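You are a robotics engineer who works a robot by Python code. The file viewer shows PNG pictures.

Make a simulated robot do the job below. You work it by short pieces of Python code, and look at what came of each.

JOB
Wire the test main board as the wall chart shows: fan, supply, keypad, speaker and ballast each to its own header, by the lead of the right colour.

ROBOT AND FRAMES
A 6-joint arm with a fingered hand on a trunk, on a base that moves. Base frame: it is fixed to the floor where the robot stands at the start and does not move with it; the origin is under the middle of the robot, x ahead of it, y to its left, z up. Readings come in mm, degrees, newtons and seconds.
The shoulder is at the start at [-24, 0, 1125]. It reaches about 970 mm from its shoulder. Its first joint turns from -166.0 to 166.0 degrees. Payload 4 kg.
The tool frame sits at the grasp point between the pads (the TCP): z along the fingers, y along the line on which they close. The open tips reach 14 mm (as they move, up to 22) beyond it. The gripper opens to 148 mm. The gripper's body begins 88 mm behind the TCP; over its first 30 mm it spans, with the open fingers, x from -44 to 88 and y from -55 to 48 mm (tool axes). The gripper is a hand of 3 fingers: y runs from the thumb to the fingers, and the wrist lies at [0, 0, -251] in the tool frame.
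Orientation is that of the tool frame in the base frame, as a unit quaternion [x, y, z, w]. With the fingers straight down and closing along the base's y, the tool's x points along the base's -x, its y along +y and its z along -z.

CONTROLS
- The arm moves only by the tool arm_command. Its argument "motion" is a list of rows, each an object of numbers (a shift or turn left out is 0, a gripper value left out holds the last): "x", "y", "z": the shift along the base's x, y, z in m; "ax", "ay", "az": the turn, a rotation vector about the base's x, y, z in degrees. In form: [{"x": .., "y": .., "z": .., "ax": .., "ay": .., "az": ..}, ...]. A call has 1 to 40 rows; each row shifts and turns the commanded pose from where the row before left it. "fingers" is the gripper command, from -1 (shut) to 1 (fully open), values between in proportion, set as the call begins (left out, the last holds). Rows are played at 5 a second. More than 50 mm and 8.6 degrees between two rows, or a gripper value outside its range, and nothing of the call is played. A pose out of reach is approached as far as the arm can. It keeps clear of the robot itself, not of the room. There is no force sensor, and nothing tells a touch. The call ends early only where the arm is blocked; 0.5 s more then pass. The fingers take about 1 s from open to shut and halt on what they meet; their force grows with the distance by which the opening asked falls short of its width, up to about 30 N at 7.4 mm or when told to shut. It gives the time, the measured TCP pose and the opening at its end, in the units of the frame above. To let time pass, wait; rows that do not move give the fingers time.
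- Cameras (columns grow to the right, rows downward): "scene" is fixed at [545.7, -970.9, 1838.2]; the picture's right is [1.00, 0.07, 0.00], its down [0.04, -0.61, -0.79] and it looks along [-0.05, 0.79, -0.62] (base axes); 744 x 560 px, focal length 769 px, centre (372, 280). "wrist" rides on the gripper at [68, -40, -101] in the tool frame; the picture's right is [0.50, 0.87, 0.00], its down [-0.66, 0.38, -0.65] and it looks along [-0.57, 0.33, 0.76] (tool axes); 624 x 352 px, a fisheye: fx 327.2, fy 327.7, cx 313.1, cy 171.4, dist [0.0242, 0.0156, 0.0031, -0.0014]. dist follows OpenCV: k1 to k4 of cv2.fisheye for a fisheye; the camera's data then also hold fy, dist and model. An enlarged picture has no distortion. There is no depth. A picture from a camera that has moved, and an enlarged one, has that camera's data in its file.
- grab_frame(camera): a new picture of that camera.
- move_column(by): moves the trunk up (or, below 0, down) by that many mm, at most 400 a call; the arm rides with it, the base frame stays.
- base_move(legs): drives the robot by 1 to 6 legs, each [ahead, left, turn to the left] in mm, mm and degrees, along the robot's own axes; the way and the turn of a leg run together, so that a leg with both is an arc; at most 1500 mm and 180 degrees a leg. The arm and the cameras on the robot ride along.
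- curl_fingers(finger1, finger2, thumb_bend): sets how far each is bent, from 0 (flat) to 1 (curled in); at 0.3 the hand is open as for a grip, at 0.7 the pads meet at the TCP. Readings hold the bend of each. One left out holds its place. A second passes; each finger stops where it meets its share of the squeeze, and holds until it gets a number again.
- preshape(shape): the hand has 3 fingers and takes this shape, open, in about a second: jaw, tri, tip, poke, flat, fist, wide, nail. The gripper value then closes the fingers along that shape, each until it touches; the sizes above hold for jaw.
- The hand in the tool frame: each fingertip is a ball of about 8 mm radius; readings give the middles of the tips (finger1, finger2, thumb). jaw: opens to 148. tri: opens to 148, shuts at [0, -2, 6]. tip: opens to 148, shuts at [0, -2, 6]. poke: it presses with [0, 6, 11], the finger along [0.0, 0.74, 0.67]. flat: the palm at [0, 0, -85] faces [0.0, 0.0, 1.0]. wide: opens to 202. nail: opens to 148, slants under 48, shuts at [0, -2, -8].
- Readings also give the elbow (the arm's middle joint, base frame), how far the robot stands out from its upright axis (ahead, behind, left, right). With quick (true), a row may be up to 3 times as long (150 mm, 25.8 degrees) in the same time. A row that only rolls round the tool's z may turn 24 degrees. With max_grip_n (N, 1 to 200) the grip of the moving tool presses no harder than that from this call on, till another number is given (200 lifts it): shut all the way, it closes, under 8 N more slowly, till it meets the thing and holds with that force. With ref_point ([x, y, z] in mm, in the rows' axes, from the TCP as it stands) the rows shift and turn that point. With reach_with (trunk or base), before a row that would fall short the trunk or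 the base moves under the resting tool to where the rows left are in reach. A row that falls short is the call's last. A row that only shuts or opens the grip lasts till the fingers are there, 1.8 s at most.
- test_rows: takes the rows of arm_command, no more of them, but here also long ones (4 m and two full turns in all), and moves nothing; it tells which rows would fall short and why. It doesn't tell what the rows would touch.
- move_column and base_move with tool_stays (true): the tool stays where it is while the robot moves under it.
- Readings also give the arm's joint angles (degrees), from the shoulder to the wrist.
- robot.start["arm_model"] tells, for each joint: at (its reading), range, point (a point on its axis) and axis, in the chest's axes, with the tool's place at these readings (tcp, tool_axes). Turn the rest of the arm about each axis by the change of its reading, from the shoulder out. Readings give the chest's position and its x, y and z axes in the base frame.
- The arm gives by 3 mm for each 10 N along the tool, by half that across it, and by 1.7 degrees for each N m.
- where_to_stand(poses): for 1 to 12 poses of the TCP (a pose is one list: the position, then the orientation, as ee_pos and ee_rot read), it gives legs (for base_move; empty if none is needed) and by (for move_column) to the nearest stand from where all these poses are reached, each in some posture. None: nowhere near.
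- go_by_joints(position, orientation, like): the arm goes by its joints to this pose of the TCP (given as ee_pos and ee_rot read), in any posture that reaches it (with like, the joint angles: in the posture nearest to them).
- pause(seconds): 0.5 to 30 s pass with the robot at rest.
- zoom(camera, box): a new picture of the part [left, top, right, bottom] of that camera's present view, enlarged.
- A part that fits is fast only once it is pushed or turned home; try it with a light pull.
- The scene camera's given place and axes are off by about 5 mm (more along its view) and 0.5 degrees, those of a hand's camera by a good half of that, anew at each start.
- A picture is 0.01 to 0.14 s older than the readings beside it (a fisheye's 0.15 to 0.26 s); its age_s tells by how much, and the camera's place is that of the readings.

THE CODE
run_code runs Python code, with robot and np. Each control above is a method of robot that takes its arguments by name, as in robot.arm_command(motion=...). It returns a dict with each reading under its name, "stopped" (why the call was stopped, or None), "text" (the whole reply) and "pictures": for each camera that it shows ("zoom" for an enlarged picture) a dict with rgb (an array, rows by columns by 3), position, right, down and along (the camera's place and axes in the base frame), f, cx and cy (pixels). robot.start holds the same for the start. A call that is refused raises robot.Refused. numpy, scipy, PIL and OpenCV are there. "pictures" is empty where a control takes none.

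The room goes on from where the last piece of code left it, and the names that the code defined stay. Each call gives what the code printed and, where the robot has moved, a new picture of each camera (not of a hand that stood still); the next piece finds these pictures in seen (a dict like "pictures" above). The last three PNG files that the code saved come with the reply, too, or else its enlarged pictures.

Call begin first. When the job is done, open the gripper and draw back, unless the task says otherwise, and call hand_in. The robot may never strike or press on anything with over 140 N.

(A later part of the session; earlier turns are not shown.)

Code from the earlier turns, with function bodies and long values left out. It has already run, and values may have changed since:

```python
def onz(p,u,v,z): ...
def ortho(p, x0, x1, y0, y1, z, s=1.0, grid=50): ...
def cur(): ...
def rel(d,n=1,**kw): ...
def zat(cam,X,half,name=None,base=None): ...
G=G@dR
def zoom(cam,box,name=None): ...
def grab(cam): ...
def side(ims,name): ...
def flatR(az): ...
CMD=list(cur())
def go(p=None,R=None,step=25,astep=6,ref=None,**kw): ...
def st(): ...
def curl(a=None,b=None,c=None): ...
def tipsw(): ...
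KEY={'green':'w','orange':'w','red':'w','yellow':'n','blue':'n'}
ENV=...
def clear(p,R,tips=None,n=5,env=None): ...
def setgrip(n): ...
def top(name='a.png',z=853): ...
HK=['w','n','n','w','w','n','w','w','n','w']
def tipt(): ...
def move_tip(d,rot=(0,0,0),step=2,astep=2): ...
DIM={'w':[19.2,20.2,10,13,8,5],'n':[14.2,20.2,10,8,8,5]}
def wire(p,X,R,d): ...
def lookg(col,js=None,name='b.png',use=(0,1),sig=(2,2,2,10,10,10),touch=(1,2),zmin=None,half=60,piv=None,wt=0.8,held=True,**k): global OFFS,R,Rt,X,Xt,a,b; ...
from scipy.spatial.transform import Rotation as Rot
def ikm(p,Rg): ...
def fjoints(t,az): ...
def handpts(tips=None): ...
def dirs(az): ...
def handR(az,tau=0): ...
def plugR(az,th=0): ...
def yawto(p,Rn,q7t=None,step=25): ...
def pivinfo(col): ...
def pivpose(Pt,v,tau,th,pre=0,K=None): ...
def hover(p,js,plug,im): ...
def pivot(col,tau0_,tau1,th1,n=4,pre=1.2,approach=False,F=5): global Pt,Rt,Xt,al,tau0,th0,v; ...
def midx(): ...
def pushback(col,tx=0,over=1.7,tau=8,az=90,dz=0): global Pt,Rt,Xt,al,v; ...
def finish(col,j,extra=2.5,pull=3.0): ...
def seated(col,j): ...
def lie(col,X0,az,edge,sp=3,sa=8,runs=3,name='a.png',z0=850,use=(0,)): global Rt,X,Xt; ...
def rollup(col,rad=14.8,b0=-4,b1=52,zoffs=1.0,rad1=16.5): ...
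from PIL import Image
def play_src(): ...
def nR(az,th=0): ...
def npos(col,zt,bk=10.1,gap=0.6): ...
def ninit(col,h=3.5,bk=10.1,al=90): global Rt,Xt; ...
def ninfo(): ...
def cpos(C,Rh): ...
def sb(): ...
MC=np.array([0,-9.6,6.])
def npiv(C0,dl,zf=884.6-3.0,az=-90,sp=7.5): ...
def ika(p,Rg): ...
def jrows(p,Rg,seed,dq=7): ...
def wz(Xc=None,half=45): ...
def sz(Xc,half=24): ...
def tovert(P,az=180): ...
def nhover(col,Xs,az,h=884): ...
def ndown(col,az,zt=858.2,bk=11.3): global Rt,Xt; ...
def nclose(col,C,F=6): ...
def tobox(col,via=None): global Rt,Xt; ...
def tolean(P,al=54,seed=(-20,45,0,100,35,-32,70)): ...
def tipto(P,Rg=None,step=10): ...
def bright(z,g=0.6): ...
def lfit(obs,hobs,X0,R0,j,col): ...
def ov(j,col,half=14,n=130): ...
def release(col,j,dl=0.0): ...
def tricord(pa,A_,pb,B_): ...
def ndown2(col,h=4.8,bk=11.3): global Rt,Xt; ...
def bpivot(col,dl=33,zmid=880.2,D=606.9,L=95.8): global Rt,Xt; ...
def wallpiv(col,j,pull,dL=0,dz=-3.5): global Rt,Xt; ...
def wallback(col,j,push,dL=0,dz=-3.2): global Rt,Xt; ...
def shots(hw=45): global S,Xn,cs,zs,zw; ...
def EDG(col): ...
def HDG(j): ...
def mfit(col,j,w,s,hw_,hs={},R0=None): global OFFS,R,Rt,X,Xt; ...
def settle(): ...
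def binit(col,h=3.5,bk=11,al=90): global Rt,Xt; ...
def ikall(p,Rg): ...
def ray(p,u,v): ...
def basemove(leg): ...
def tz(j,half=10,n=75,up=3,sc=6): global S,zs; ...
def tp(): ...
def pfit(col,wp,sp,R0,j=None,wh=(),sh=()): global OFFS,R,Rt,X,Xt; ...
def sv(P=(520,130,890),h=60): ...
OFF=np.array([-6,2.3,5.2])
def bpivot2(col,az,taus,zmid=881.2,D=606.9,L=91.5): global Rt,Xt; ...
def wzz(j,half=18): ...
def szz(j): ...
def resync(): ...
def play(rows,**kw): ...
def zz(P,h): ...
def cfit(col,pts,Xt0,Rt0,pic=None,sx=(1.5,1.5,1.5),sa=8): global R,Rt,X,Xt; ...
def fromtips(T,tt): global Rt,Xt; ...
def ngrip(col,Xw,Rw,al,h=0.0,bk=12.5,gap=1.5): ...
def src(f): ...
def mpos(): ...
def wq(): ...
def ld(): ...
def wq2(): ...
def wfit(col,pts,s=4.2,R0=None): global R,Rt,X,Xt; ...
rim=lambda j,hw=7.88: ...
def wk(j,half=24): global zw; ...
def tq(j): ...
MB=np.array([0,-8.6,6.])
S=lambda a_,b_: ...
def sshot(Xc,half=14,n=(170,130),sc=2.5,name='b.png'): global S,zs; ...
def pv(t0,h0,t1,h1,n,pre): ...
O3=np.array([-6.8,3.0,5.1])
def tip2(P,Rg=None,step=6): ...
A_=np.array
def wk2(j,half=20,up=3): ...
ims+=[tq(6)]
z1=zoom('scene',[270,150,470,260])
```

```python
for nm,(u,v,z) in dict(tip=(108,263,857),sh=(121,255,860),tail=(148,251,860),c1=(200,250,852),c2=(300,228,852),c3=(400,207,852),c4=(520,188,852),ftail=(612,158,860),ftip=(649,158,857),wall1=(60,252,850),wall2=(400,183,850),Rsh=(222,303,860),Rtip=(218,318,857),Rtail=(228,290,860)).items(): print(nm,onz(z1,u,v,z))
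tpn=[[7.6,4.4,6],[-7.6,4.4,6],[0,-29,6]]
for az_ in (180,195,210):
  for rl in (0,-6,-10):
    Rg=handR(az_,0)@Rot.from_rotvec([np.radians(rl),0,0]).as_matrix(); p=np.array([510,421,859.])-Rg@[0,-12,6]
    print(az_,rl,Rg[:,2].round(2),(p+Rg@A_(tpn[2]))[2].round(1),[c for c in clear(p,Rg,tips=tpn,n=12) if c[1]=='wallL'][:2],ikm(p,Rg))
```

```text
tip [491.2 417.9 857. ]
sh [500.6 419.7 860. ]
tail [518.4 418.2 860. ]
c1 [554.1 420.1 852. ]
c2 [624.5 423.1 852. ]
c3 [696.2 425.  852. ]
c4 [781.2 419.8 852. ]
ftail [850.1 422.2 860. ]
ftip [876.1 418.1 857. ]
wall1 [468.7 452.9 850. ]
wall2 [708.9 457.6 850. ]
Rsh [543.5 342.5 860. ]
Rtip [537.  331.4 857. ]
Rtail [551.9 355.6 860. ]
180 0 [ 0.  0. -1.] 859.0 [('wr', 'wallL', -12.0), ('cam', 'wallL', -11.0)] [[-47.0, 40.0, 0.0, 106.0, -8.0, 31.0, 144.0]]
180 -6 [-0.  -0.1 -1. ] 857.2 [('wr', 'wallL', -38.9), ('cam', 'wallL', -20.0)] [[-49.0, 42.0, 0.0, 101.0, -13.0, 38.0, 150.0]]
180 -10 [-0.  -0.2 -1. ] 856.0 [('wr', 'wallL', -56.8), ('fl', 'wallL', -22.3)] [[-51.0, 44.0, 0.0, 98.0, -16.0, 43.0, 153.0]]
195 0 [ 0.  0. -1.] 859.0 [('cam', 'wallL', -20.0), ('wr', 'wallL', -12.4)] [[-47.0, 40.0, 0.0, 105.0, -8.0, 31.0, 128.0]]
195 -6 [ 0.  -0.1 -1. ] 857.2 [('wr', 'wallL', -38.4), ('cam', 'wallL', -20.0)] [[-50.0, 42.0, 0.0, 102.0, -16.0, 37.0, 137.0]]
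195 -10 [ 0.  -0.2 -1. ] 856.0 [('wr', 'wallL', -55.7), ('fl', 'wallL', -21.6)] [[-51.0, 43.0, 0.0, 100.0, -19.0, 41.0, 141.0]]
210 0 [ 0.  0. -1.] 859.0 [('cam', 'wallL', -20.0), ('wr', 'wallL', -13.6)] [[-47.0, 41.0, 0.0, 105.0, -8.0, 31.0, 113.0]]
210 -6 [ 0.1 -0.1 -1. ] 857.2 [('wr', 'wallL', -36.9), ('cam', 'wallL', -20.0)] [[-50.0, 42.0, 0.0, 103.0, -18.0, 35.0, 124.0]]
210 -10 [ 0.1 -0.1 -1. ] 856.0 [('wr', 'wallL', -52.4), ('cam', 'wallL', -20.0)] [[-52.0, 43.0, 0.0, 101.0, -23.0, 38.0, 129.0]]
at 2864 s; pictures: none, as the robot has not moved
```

```python
ENV['wallL']=(0,1000,454,600,3000)
Rd=handR(0,0)@Rot.from_rotvec([np.radians(-13),0,0]).as_matrix(); MF=np.array([0,4.4,6.]); tpc=[[7.6,4.4,6],[-7.6,4.4,6],[0,-16,6]]
Pd=np.array([509.5,418.5,868.]); print(Rd[:,2],clear(Pd-Rd@MF,Rd,tips=tpc,n=6),ikm(Pd-Rd@MF,Rd))
curl(0.66,0.66,0.6); curl(0.70,0.70,0.665)
go([520,330,1000],handR(290,0),ref=MF,step=20,astep=8); go([510,350,960],handR(359,0),ref=MF,step=20,astep=8); go([510,380,930]-O3,Rd,ref=MF,step=12); go(Pd+[0,-3,16]-O3,Rd,ref=MF,step=8); settle(); st(); ld()
zw=zoom('wrist',[235,50,355,170]); side([wire(zw,A_([500.5,419,855]),flatR(180),DIM['n']),sv((510,420,870),28)],'a.png')
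```

```text
[ 0.   0.2 -1. ] [('f3.0', 'table', 4.9), ('f1.0', 'table', 9.5), ('f2.0', 'table', 9.5), ('f3.1', 'table', 13.5), ('f1.2', 'wallL', 16.5), ('f2.2', 'wallL', 16.5)] [[-43.0, 36.0, 0.0, 114.0, 19.0, 18.0, -66.0]]
t 2875.5 p [509.2 410.7 889. ] -cmd [-7.1  3.8  5.2] [0.4 0.  0.6] q [-42.5, 34.3, 0.0, 114.2, 19.1, 19.5, -66.7] tips [[8.0, 4.9, 5.5], [-7.0, 3.8, 6.1], [-0.4, -16.0, 6.2]] [0.7, 0.7, 0.66]
[-7.1  3.8  5.2] [[501.1, 416.7, 884.8], [516.1, 415.9, 883.9], [509.7, 396.6, 879.3]] [[8.0, 4.9, 5.5], [-7.0, 3.8, 6.1], [-0.4, -16.0, 6.2]]
at 2876 s; pictures: scene, wrist, a.png
```

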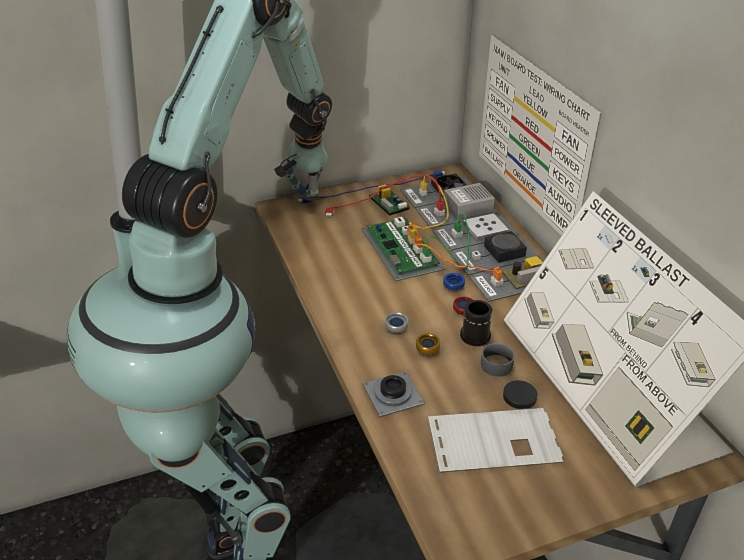

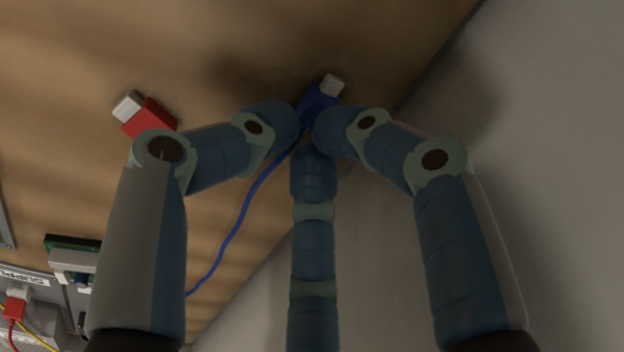

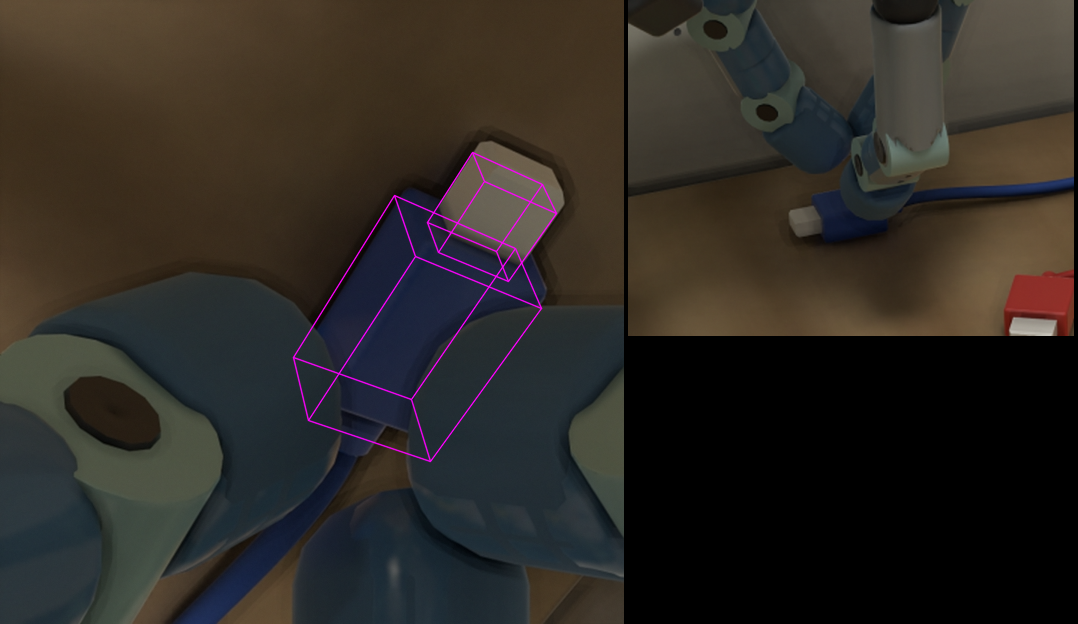

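```python
go(A_([507.5,421,872])-O3,Rd,ref=MF,step=5); go(A_([507.5,421,866.0])-O3,Rd,ref=MF,step=2); settle(); ld(); ims=[wq()]
rel([-8,-22,0],6); settle(); ld(); ims+=[wq()]
rel([-14,-30,0],7); settle(); ld(); ims+=[wq()]
rel([0,0,25],4); settle()
side(ims+[sv((520,380,860),40)],'a.png')
```

```text
[-5.2  4.2 10.3] [[502.0, 421.5, 871.3], [516.0, 421.8, 871.1], [509.6, 402.5, 866.3]] [[7.0, 3.7, 5.8], [-7.0, 3.8, 6.1], [-0.4, -16.0, 6.2]]
[-7.1  3.5  5.8] [[492.3, 399.6, 867.1], [506.8, 399.3, 866.7], [499.7, 379.7, 861.9]] [[6.8, 4.7, 5.7], [-7.6, 4.1, 6.0], [-0.4, -16.0, 6.2]]
[-8.1  4.7  5.4] [[477.4, 370.9, 866.7], [491.8, 370.5, 866.3], [484.8, 350.9, 861.5]] [[6.8, 4.7, 5.7], [-7.6, 4.1, 6.0], [-0.4, -16.0, 6.2]]
at 2884 s; pictures: scene, wrist, a.png
```

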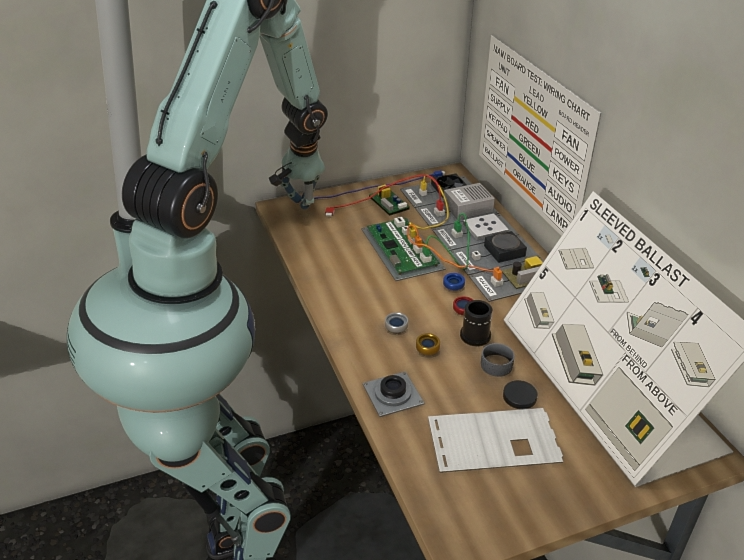

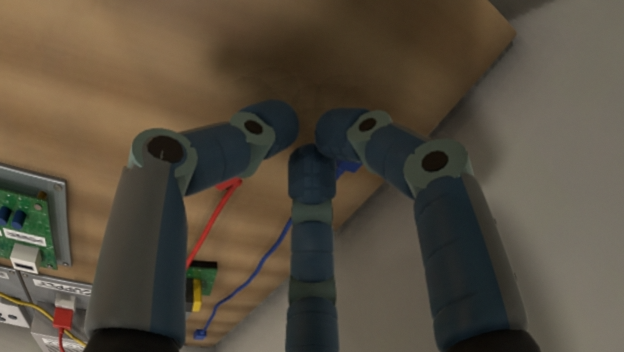

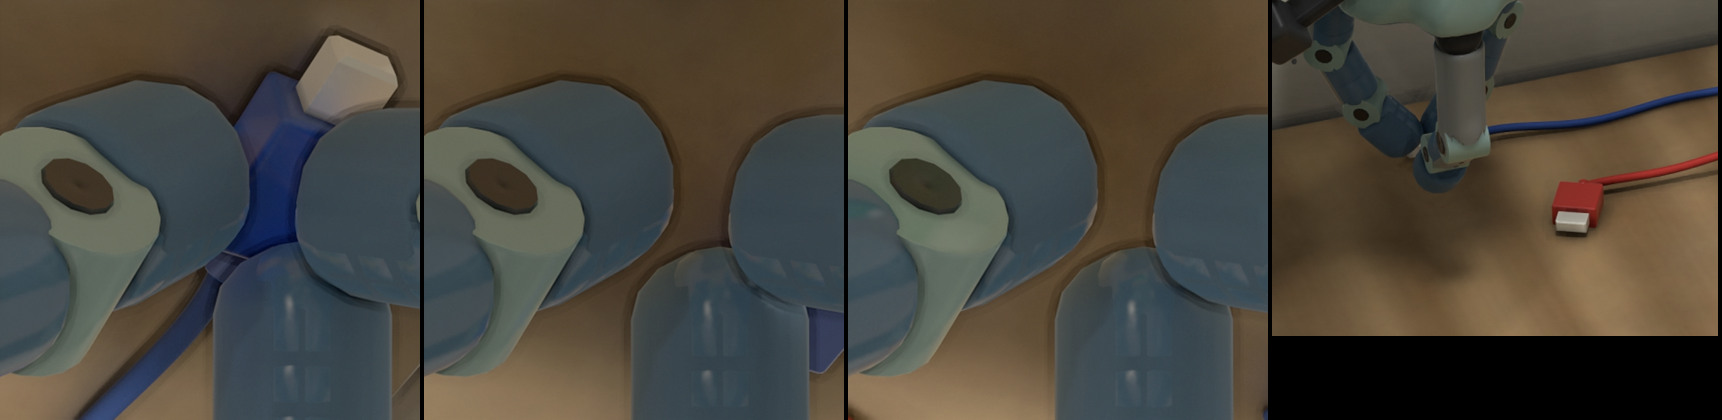

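```python
go(A_([500,395,915])-O3,Rd,ref=MF,step=10); settle()
zw=zat('wrist',(507,418,857),40); zs=zat('scene',(507,418,857),14)
side([bright(zw,0.6),bright(zs,0.6)],'a.png')
```

```text
at 2886 s; pictures: scene, wrist, a.png
```

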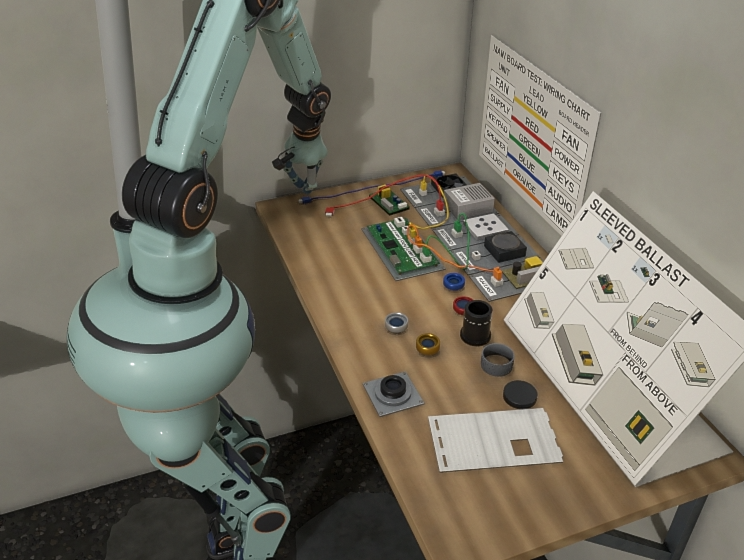

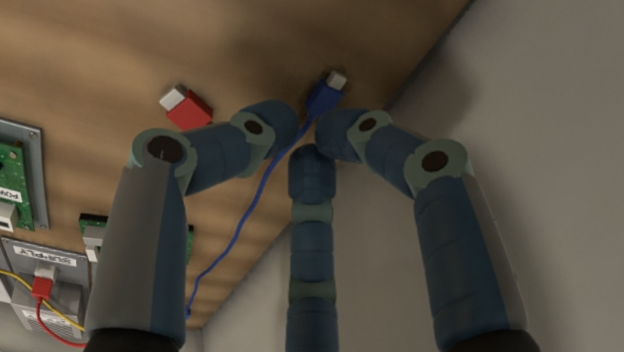

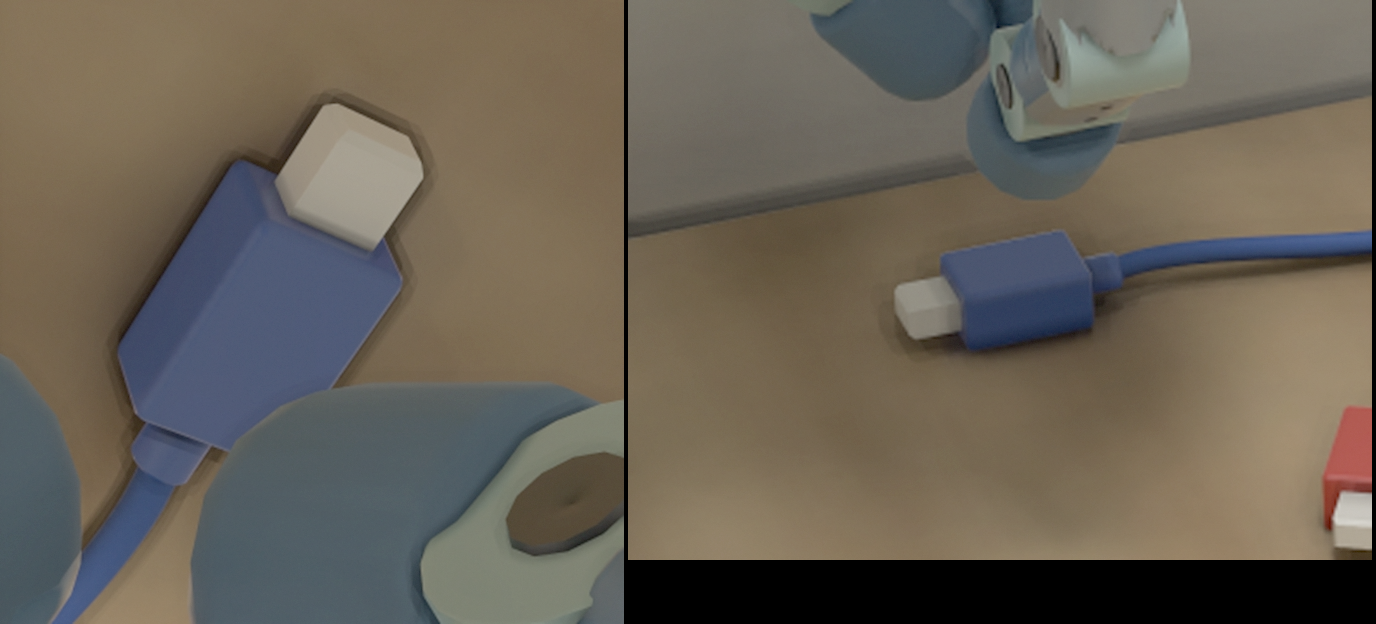

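```python
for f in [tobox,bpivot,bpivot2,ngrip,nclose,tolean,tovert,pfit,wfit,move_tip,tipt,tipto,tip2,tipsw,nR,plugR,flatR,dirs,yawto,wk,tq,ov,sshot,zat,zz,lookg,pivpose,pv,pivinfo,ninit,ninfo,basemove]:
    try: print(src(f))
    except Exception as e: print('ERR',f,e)
print(ENV, OFF, MC, MB, MF, DIM, KEY, HK)
top('a.png')
```

```text
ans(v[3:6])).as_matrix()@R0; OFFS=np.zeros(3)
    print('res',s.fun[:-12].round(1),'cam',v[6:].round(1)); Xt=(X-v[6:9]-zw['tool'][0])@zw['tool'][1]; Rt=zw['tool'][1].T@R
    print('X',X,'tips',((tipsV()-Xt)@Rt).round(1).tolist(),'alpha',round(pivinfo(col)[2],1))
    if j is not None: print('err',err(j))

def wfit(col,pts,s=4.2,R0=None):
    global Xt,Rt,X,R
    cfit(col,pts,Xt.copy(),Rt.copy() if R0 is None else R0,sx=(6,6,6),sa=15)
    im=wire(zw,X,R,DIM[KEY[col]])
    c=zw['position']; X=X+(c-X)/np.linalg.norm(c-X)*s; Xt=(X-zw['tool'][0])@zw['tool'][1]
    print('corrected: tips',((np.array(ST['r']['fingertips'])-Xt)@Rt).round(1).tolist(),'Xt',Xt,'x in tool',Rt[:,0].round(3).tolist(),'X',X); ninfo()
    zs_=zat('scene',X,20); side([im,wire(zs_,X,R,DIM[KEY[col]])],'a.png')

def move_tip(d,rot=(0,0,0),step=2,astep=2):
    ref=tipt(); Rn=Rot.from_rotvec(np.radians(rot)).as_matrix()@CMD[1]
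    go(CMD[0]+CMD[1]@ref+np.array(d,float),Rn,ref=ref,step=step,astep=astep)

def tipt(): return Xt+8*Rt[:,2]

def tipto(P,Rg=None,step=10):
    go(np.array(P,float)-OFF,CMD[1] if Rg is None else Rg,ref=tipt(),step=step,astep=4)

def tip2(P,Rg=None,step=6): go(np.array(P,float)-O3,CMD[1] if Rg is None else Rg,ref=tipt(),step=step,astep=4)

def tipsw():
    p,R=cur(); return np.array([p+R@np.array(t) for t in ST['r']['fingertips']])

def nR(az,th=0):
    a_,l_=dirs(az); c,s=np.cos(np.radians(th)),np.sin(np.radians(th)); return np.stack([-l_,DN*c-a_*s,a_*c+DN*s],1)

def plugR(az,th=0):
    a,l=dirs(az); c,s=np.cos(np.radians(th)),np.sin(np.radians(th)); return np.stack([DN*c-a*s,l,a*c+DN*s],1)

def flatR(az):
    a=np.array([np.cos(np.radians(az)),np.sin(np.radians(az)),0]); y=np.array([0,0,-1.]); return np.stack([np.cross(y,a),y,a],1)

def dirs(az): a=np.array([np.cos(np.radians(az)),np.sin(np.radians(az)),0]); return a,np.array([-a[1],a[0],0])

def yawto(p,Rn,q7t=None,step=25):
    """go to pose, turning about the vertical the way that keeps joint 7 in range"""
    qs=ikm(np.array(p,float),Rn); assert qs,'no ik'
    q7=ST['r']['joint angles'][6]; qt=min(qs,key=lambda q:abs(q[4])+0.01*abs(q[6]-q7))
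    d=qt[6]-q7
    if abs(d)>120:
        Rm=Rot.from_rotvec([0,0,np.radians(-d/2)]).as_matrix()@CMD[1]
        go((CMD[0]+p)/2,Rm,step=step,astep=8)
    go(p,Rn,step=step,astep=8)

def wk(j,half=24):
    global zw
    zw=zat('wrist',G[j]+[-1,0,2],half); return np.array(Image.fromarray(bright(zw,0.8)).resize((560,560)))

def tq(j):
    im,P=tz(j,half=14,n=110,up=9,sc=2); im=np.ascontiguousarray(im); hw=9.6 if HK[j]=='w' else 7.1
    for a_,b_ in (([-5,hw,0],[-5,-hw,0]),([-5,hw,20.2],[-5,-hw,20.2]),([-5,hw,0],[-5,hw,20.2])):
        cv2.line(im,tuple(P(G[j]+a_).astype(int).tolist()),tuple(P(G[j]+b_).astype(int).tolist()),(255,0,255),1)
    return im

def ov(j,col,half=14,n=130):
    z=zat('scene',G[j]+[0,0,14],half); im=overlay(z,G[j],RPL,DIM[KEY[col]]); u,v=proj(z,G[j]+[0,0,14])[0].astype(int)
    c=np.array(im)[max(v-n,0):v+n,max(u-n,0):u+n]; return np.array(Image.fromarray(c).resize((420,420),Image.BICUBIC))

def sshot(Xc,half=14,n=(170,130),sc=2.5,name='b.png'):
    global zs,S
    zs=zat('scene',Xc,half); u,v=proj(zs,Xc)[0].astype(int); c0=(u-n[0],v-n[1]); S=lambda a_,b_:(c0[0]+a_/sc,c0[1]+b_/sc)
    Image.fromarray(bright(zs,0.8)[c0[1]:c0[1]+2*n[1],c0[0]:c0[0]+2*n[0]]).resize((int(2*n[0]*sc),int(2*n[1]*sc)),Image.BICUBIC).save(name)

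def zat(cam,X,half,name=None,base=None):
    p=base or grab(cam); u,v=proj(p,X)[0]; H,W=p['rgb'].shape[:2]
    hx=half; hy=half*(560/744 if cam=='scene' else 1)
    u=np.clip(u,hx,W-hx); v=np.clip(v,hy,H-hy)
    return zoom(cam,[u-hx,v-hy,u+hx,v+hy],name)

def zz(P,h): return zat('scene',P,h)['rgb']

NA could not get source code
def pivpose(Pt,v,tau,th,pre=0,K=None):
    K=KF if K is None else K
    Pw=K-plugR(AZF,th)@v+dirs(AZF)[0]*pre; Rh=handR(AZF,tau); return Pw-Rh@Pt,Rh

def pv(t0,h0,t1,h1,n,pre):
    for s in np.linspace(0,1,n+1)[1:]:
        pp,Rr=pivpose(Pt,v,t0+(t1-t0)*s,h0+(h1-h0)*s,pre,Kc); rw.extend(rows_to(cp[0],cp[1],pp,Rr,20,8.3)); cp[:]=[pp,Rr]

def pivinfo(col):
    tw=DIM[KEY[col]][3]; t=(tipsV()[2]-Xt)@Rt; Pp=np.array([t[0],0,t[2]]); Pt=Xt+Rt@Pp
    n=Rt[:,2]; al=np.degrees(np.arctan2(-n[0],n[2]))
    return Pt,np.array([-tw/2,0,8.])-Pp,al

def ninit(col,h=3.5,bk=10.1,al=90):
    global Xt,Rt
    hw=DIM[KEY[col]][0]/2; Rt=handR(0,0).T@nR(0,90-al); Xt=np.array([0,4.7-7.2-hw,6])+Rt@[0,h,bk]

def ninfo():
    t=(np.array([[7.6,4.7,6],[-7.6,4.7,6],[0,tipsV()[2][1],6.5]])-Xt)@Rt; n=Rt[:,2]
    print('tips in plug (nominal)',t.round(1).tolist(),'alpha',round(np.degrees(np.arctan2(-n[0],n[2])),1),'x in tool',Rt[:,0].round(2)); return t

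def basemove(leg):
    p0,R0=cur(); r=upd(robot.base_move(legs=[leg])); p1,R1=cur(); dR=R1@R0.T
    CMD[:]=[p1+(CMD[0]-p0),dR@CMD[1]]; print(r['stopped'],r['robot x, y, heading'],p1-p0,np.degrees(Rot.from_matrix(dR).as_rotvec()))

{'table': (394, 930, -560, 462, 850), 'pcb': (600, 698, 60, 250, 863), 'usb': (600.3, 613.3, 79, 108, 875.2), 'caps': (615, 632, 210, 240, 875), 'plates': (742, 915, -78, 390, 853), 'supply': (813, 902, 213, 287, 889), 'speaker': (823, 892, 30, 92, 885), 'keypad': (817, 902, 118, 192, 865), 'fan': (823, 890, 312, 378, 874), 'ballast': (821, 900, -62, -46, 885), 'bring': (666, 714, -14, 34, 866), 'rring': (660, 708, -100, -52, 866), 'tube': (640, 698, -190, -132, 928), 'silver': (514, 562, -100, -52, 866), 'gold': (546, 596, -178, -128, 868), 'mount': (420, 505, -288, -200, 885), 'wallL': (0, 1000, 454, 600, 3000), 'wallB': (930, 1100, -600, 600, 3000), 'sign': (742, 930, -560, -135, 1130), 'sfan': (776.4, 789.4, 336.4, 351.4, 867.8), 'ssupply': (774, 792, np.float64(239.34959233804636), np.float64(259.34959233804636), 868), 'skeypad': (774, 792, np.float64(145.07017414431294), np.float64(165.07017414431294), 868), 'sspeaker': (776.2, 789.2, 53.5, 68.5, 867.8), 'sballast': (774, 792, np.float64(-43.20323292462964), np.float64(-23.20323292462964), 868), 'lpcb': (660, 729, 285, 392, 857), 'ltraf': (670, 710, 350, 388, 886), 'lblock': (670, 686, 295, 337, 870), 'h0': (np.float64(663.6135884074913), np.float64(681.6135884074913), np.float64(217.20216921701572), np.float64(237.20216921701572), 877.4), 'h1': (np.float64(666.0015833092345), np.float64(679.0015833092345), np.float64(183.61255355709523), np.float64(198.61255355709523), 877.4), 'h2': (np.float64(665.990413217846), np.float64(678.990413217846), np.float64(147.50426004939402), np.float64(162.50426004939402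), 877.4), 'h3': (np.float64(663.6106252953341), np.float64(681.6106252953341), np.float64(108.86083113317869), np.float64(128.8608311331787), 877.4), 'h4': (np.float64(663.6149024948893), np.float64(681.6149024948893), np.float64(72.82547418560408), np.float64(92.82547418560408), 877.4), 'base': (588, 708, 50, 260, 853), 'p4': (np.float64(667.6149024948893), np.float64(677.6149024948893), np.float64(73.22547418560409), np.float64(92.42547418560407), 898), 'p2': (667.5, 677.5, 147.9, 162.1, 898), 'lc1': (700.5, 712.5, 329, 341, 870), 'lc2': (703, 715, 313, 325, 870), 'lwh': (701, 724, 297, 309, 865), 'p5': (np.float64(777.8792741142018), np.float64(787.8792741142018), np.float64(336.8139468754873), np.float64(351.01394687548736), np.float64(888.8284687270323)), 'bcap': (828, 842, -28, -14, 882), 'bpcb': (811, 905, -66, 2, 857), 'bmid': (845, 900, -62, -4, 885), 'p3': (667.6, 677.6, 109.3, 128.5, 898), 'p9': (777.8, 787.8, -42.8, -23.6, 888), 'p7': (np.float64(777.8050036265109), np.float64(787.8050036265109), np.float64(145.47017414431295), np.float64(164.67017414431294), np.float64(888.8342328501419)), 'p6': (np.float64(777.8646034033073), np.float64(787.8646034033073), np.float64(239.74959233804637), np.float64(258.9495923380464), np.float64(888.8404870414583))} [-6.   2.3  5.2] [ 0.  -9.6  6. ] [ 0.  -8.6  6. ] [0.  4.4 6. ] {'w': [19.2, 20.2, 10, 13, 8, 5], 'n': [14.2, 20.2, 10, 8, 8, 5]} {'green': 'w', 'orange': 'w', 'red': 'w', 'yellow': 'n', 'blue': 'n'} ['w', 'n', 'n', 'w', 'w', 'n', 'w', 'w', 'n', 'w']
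at 2886 s; pictures: a.png
```

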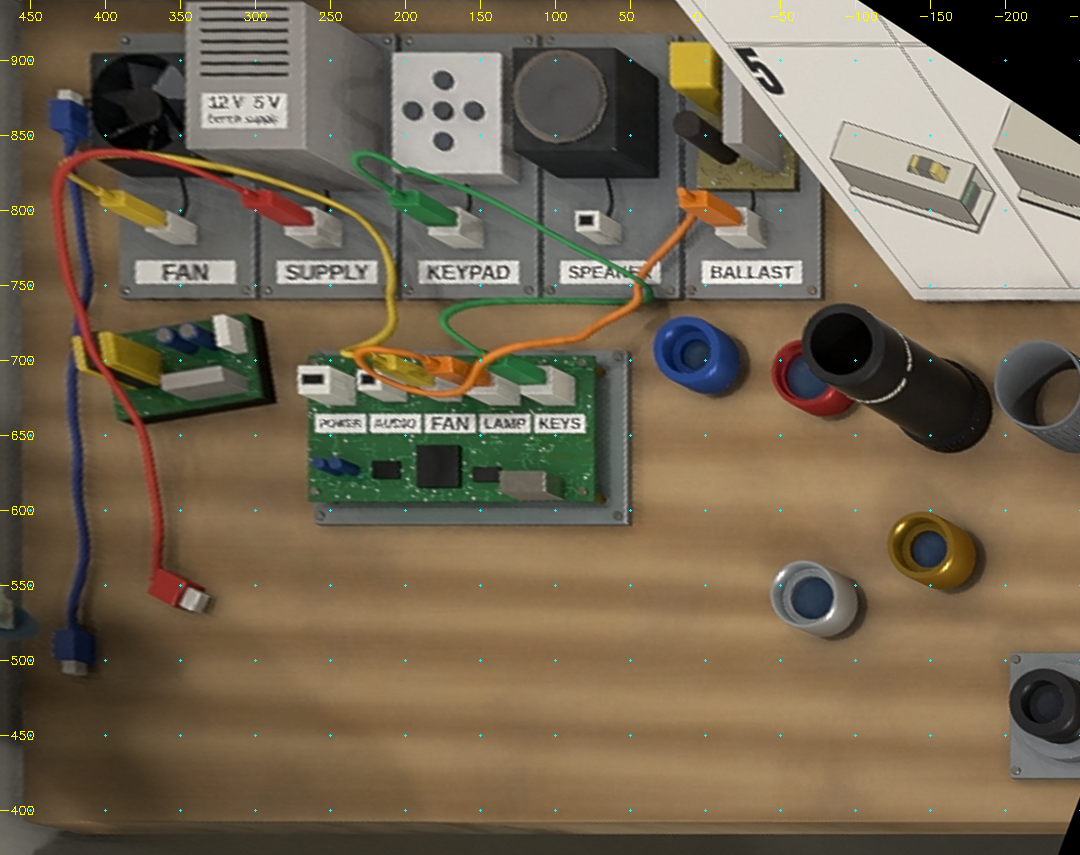

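```python
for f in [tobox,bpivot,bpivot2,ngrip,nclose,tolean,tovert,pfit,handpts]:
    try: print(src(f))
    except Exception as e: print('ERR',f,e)
st()
w=grab('wrist'); s=grab('scene'); side([w['rgb'],s['rgb']],'a.png')
```

```text
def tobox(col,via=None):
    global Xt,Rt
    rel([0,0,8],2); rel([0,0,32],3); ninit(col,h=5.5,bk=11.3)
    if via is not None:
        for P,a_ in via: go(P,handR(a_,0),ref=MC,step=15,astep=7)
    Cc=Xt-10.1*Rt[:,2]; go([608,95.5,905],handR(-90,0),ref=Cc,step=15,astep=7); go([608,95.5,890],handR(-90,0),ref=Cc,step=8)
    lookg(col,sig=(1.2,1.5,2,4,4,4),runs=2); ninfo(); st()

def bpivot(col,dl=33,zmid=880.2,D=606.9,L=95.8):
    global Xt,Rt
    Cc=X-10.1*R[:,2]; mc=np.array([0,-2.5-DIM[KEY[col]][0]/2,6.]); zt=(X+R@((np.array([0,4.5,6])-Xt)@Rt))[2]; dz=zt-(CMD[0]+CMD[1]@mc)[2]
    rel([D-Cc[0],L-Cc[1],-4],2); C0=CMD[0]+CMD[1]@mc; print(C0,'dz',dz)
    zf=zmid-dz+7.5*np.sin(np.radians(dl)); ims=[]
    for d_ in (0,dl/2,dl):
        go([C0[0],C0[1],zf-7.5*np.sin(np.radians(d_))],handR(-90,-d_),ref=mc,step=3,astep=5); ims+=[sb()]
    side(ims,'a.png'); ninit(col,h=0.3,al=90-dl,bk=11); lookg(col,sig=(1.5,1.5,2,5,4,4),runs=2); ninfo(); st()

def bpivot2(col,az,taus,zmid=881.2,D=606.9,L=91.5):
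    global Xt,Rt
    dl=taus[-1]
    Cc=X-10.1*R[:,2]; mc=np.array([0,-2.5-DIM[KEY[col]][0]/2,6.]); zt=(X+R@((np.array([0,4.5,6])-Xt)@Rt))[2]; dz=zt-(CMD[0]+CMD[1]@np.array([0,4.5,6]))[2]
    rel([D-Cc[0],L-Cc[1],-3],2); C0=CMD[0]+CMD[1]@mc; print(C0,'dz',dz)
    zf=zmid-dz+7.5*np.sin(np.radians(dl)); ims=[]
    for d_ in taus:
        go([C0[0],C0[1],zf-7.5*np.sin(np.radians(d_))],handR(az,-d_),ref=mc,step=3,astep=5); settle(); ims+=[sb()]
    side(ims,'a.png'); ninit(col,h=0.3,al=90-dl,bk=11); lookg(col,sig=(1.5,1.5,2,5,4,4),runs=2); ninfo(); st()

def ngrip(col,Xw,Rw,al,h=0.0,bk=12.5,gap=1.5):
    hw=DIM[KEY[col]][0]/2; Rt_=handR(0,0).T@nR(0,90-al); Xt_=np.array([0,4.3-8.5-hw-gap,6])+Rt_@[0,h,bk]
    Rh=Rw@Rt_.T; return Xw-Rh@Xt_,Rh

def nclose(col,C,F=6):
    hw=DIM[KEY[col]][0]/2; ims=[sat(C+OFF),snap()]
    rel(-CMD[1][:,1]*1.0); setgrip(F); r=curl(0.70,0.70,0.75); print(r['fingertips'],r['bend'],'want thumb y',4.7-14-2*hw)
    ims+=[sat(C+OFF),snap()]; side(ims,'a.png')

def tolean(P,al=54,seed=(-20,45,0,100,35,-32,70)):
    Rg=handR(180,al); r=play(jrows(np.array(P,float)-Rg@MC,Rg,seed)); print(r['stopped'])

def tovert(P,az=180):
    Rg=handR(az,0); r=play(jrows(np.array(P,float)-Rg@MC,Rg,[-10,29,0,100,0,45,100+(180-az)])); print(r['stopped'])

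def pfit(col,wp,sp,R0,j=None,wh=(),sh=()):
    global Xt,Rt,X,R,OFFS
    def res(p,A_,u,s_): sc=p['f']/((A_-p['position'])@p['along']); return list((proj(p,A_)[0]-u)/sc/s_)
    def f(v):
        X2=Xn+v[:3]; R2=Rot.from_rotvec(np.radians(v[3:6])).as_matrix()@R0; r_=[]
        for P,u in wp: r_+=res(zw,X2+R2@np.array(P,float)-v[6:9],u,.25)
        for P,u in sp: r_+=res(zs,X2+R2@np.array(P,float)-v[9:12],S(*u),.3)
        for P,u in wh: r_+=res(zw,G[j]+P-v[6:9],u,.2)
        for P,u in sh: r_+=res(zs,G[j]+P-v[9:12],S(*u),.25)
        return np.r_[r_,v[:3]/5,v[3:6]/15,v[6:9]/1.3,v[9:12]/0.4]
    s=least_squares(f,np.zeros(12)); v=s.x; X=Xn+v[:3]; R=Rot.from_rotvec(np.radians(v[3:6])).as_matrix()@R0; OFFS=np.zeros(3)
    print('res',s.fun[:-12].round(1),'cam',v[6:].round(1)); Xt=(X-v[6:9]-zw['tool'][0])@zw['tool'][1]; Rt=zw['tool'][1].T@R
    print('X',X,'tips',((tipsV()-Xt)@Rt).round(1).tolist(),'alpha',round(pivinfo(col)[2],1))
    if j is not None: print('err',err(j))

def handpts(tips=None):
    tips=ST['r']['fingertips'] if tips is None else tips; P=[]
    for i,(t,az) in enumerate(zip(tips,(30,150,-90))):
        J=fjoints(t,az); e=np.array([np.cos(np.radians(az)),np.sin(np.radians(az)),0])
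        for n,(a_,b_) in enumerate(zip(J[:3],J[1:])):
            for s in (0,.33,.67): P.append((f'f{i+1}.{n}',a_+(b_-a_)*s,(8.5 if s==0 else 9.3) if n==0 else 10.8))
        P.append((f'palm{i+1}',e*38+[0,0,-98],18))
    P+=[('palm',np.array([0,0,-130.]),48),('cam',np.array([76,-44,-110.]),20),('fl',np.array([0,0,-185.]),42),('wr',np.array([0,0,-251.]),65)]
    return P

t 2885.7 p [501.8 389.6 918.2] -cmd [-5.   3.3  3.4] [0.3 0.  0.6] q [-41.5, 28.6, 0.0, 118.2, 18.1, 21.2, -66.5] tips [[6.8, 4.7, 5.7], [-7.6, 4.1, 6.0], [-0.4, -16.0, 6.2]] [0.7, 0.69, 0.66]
at 2886 s; pictures: a.png
```

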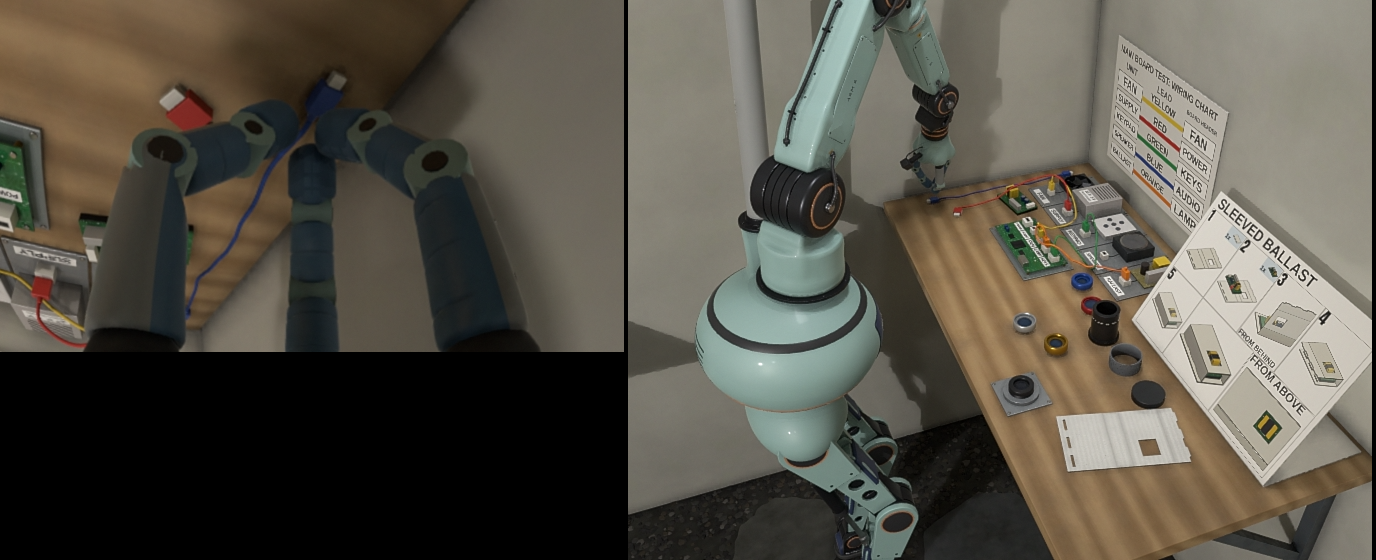

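```python
tp_=[[7.6,4.4,6],[-7.6,4.4,6],[0,-46,10]]
for az_ in (-90,-75,-60,-45):
  for tau in (15,20,25,30):
    Rg=handR(az_,tau); p=np.array([528,419,862])-Rg@MF
    qs=ikm(p,Rg)
    print(az_,tau,clear(p,Rg,tips=tp_,n=3,env={'wallL':ENV['wallL']}),[np.round(q).tolist() for q in qs[:1]])
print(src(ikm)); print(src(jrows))
zz_=zat('scene',[510,419,855],20); Image.fromarray(ortho(zz_,470,560,380,460,855,10)).save('a.png')
```

```text
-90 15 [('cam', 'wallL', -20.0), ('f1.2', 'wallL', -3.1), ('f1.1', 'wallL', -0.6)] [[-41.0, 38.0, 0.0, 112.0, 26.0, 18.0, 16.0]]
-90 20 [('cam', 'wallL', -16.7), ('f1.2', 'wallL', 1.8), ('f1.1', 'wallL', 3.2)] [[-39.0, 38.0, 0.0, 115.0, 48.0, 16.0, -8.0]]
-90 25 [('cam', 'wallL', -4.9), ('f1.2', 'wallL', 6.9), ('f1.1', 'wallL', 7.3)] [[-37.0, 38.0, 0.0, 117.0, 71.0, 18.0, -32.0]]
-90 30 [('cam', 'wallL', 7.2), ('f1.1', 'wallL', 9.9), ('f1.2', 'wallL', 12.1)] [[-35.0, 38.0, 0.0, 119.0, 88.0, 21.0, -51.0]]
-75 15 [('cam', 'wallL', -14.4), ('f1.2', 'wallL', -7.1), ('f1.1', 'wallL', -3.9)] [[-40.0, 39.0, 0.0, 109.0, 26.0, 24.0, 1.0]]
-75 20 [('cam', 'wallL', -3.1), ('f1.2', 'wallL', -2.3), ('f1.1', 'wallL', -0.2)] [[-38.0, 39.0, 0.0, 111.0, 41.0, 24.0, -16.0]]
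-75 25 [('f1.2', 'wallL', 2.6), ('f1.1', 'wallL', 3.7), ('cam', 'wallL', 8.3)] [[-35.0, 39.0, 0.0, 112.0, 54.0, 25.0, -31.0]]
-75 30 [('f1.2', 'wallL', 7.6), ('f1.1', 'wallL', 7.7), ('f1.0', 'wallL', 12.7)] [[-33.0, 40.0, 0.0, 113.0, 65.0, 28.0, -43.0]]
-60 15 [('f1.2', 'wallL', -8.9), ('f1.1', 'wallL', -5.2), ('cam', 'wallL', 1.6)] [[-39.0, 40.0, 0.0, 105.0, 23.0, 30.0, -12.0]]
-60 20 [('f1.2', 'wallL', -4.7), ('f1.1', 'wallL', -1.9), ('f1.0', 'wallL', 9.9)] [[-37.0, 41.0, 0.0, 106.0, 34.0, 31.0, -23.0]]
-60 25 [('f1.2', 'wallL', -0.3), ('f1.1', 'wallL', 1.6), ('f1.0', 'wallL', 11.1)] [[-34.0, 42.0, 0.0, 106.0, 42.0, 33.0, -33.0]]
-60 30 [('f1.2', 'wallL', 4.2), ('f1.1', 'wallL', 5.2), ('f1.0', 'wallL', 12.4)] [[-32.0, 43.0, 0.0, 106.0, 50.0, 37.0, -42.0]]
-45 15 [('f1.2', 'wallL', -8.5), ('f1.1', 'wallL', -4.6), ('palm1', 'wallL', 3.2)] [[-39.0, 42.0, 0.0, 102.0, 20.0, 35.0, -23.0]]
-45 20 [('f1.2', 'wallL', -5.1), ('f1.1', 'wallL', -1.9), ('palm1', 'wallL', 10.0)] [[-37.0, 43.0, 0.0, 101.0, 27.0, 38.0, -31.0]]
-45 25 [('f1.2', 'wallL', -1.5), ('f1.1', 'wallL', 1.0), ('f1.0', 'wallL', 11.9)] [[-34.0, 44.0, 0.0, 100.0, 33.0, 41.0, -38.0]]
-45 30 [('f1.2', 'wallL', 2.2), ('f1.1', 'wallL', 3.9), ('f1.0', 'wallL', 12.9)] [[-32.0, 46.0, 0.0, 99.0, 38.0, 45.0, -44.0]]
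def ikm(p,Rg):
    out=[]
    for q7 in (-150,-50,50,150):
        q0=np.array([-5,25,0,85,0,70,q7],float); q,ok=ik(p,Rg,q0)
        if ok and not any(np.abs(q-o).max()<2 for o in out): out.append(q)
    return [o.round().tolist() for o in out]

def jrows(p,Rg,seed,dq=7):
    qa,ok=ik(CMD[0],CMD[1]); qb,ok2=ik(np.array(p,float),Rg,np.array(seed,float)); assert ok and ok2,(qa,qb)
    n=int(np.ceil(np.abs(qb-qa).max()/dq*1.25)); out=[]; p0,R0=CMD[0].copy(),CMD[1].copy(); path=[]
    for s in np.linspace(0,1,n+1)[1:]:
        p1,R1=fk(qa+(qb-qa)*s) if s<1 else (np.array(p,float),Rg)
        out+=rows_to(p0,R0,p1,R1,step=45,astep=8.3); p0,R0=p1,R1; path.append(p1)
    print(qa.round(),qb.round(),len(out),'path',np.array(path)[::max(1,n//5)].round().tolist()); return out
at 2886 s; pictures: a.png
```

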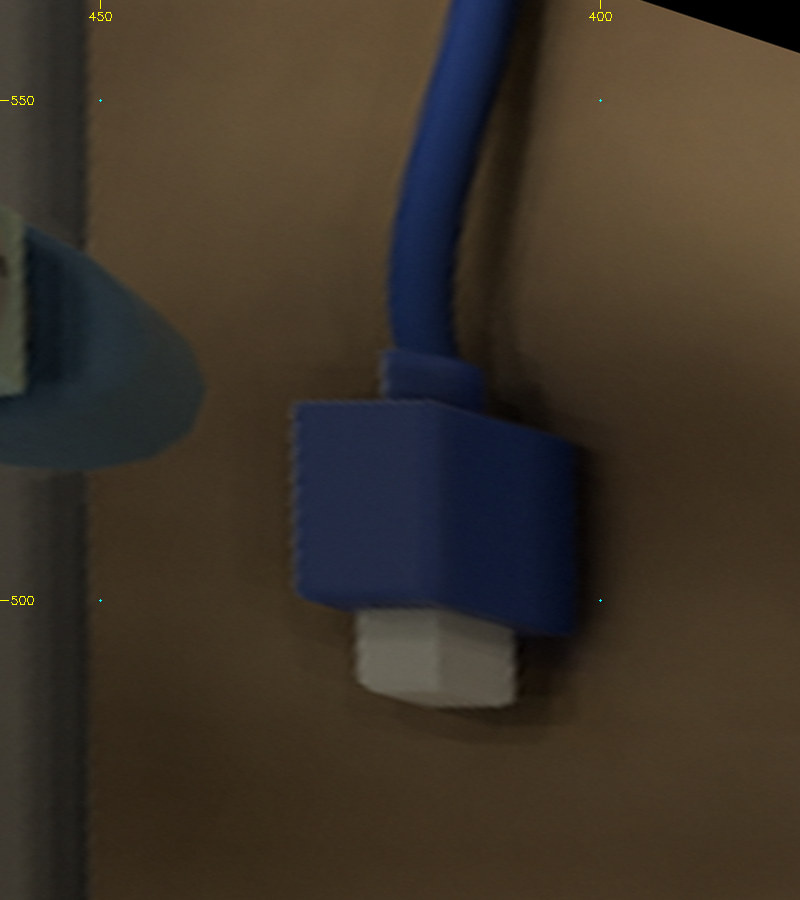

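```python
go([500,330,960],handR(0,0),ref=MF,step=15)
go([520,330,960],handR(-90,20),ref=MF,step=15,astep=6)
Rg=handR(-90,32)
go([528,350,930],Rg,ref=MF,step=15,astep=4)
setgrip(4); curl(0.70,0.70,0.50)
settle(); st()
print(clear(np.array([528,415,863])-Rg@MF,Rg,n=6))
```

```text
t 2894.6 p [516.7 350.9 939.9] -cmd [-6.9  4.1  4.8] [ 0.2 -0.5  0.3] q [-26.9, 24.7, 0.0, 128.2, 76.5, 26.6, -46.1] tips [[6.8, 4.7, 5.7], [-7.6, 4.1, 6.0], [0.3, -27.7, 5.6]] [0.69, 0.7, 0.6]
[('f2.0', 'table', 0.5), ('f2.1', 'table', 0.6), ('f3.0', 'table', 5.0), ('f1.0', 'table', 8.4), ('f1.1', 'wallL', 15.5), ('cam', 'wallL', 16.0)]
at 2895 s; pictures: scene, wrist
```

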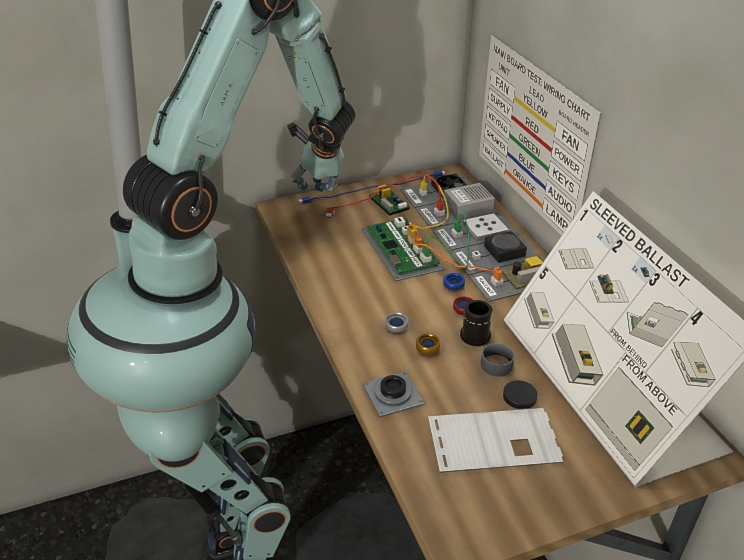

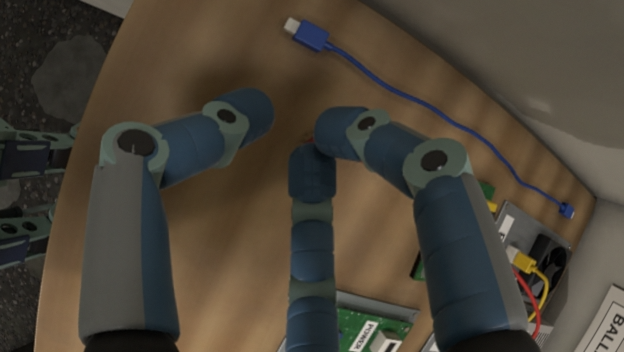

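```python
setgrip(8); curl(None,None,0.50); settle(); st()
O3=cur()[0]-CMD[0]
go(np.array([528,414,888])-O3,Rg,ref=MF,step=8); settle(); st(); print(tipsw())
O3=cur()[0]-CMD[0]
a_=zat('wrist',[508,416,858],70); b_=zat('scene',[508,416,870],30); side([a_['rgb'],b_['rgb']],'a.png')
```

```text
t 2896.7 p [516.7 350.9 939.9] -cmd [-6.9  4.1  4.8] [ 0.2 -0.5  0.3] q [-26.9, 24.7, 0.0, 128.2, 76.5, 26.6, -46.1] tips [[6.8, 4.7, 5.7], [-7.6, 4.1, 6.0], [-0.6, -45.3, 6.4]] [0.69, 0.7, 0.5]
t 2899.6 p [523.9 409.7 893.2] -cmd [-6.6  2.9  4.9] [ 0.2 -0.5  0.3] q [-33.5, 34.8, 0.0, 120.9, 87.5, 23.4, -51.6] tips [[6.8, 4.7, 5.7], [-7.6, 4.1, 6.0], [-0.6, -45.3, 6.4]] [0.69, 0.7, 0.5]
[[528.6 418.5 892. ]
 [528.1 406.5 884.1]
 [478.7 412.3 887.1]]
at 2900 s; pictures: scene, wrist, a.png
```

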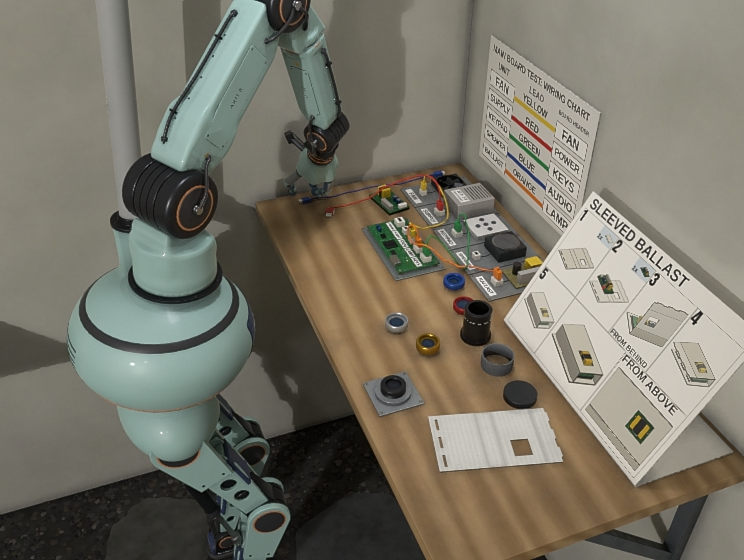

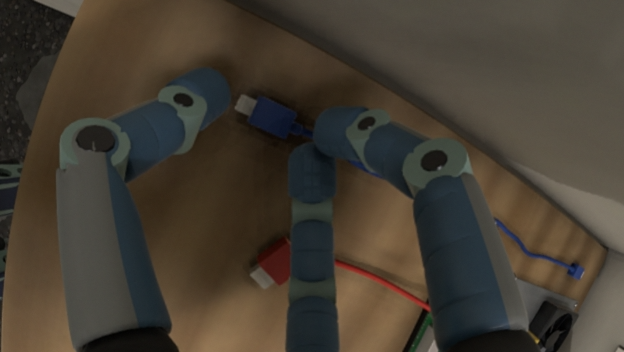

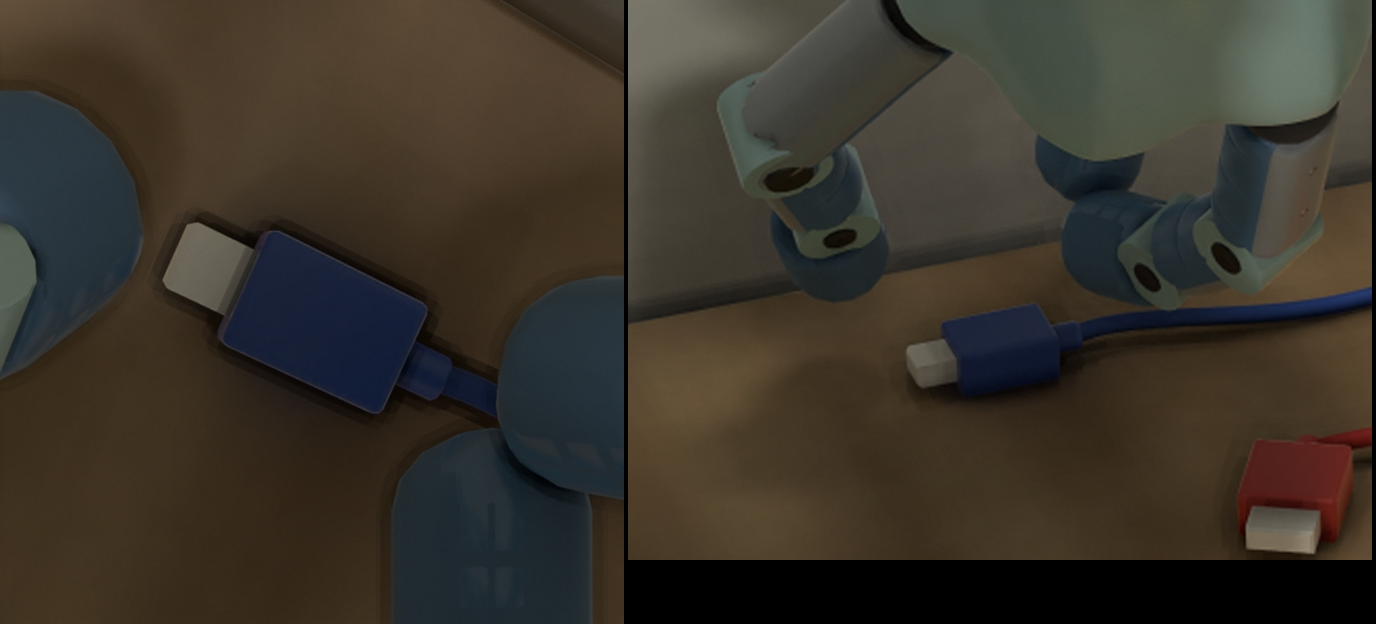

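```python
X0,az=lie('blue',[498,416],180,False)
print(X0,az)
```

```text
gfit [(187.9, 0.0, 0.0), (187.6, 0.0, 0.6), (187.6, 0.0, 0.5)] (319.2, 317.4, array([92.9]))
plug [497.3 416.4 854.7] nose [-1.0, -0.004, -0.022] wid [-0.004, 1.0, -0.017] offs [0. 0. 0.]
alpha 89.3 nx -0.3 tips in plug [[2.0, -36.3, -32.0], [-9.9, -28.2, -31.3], [-3.9, -32.3, 18.0]]
az -179.8 X [497.3 416.4 854.8] in tool [-14.8 -26.8  35.3] tool-cmd [-6.6  3.6  4.5]
[497.3 416.4 854.8] -179.7632485302827
at 2900 s; pictures: a.png
```

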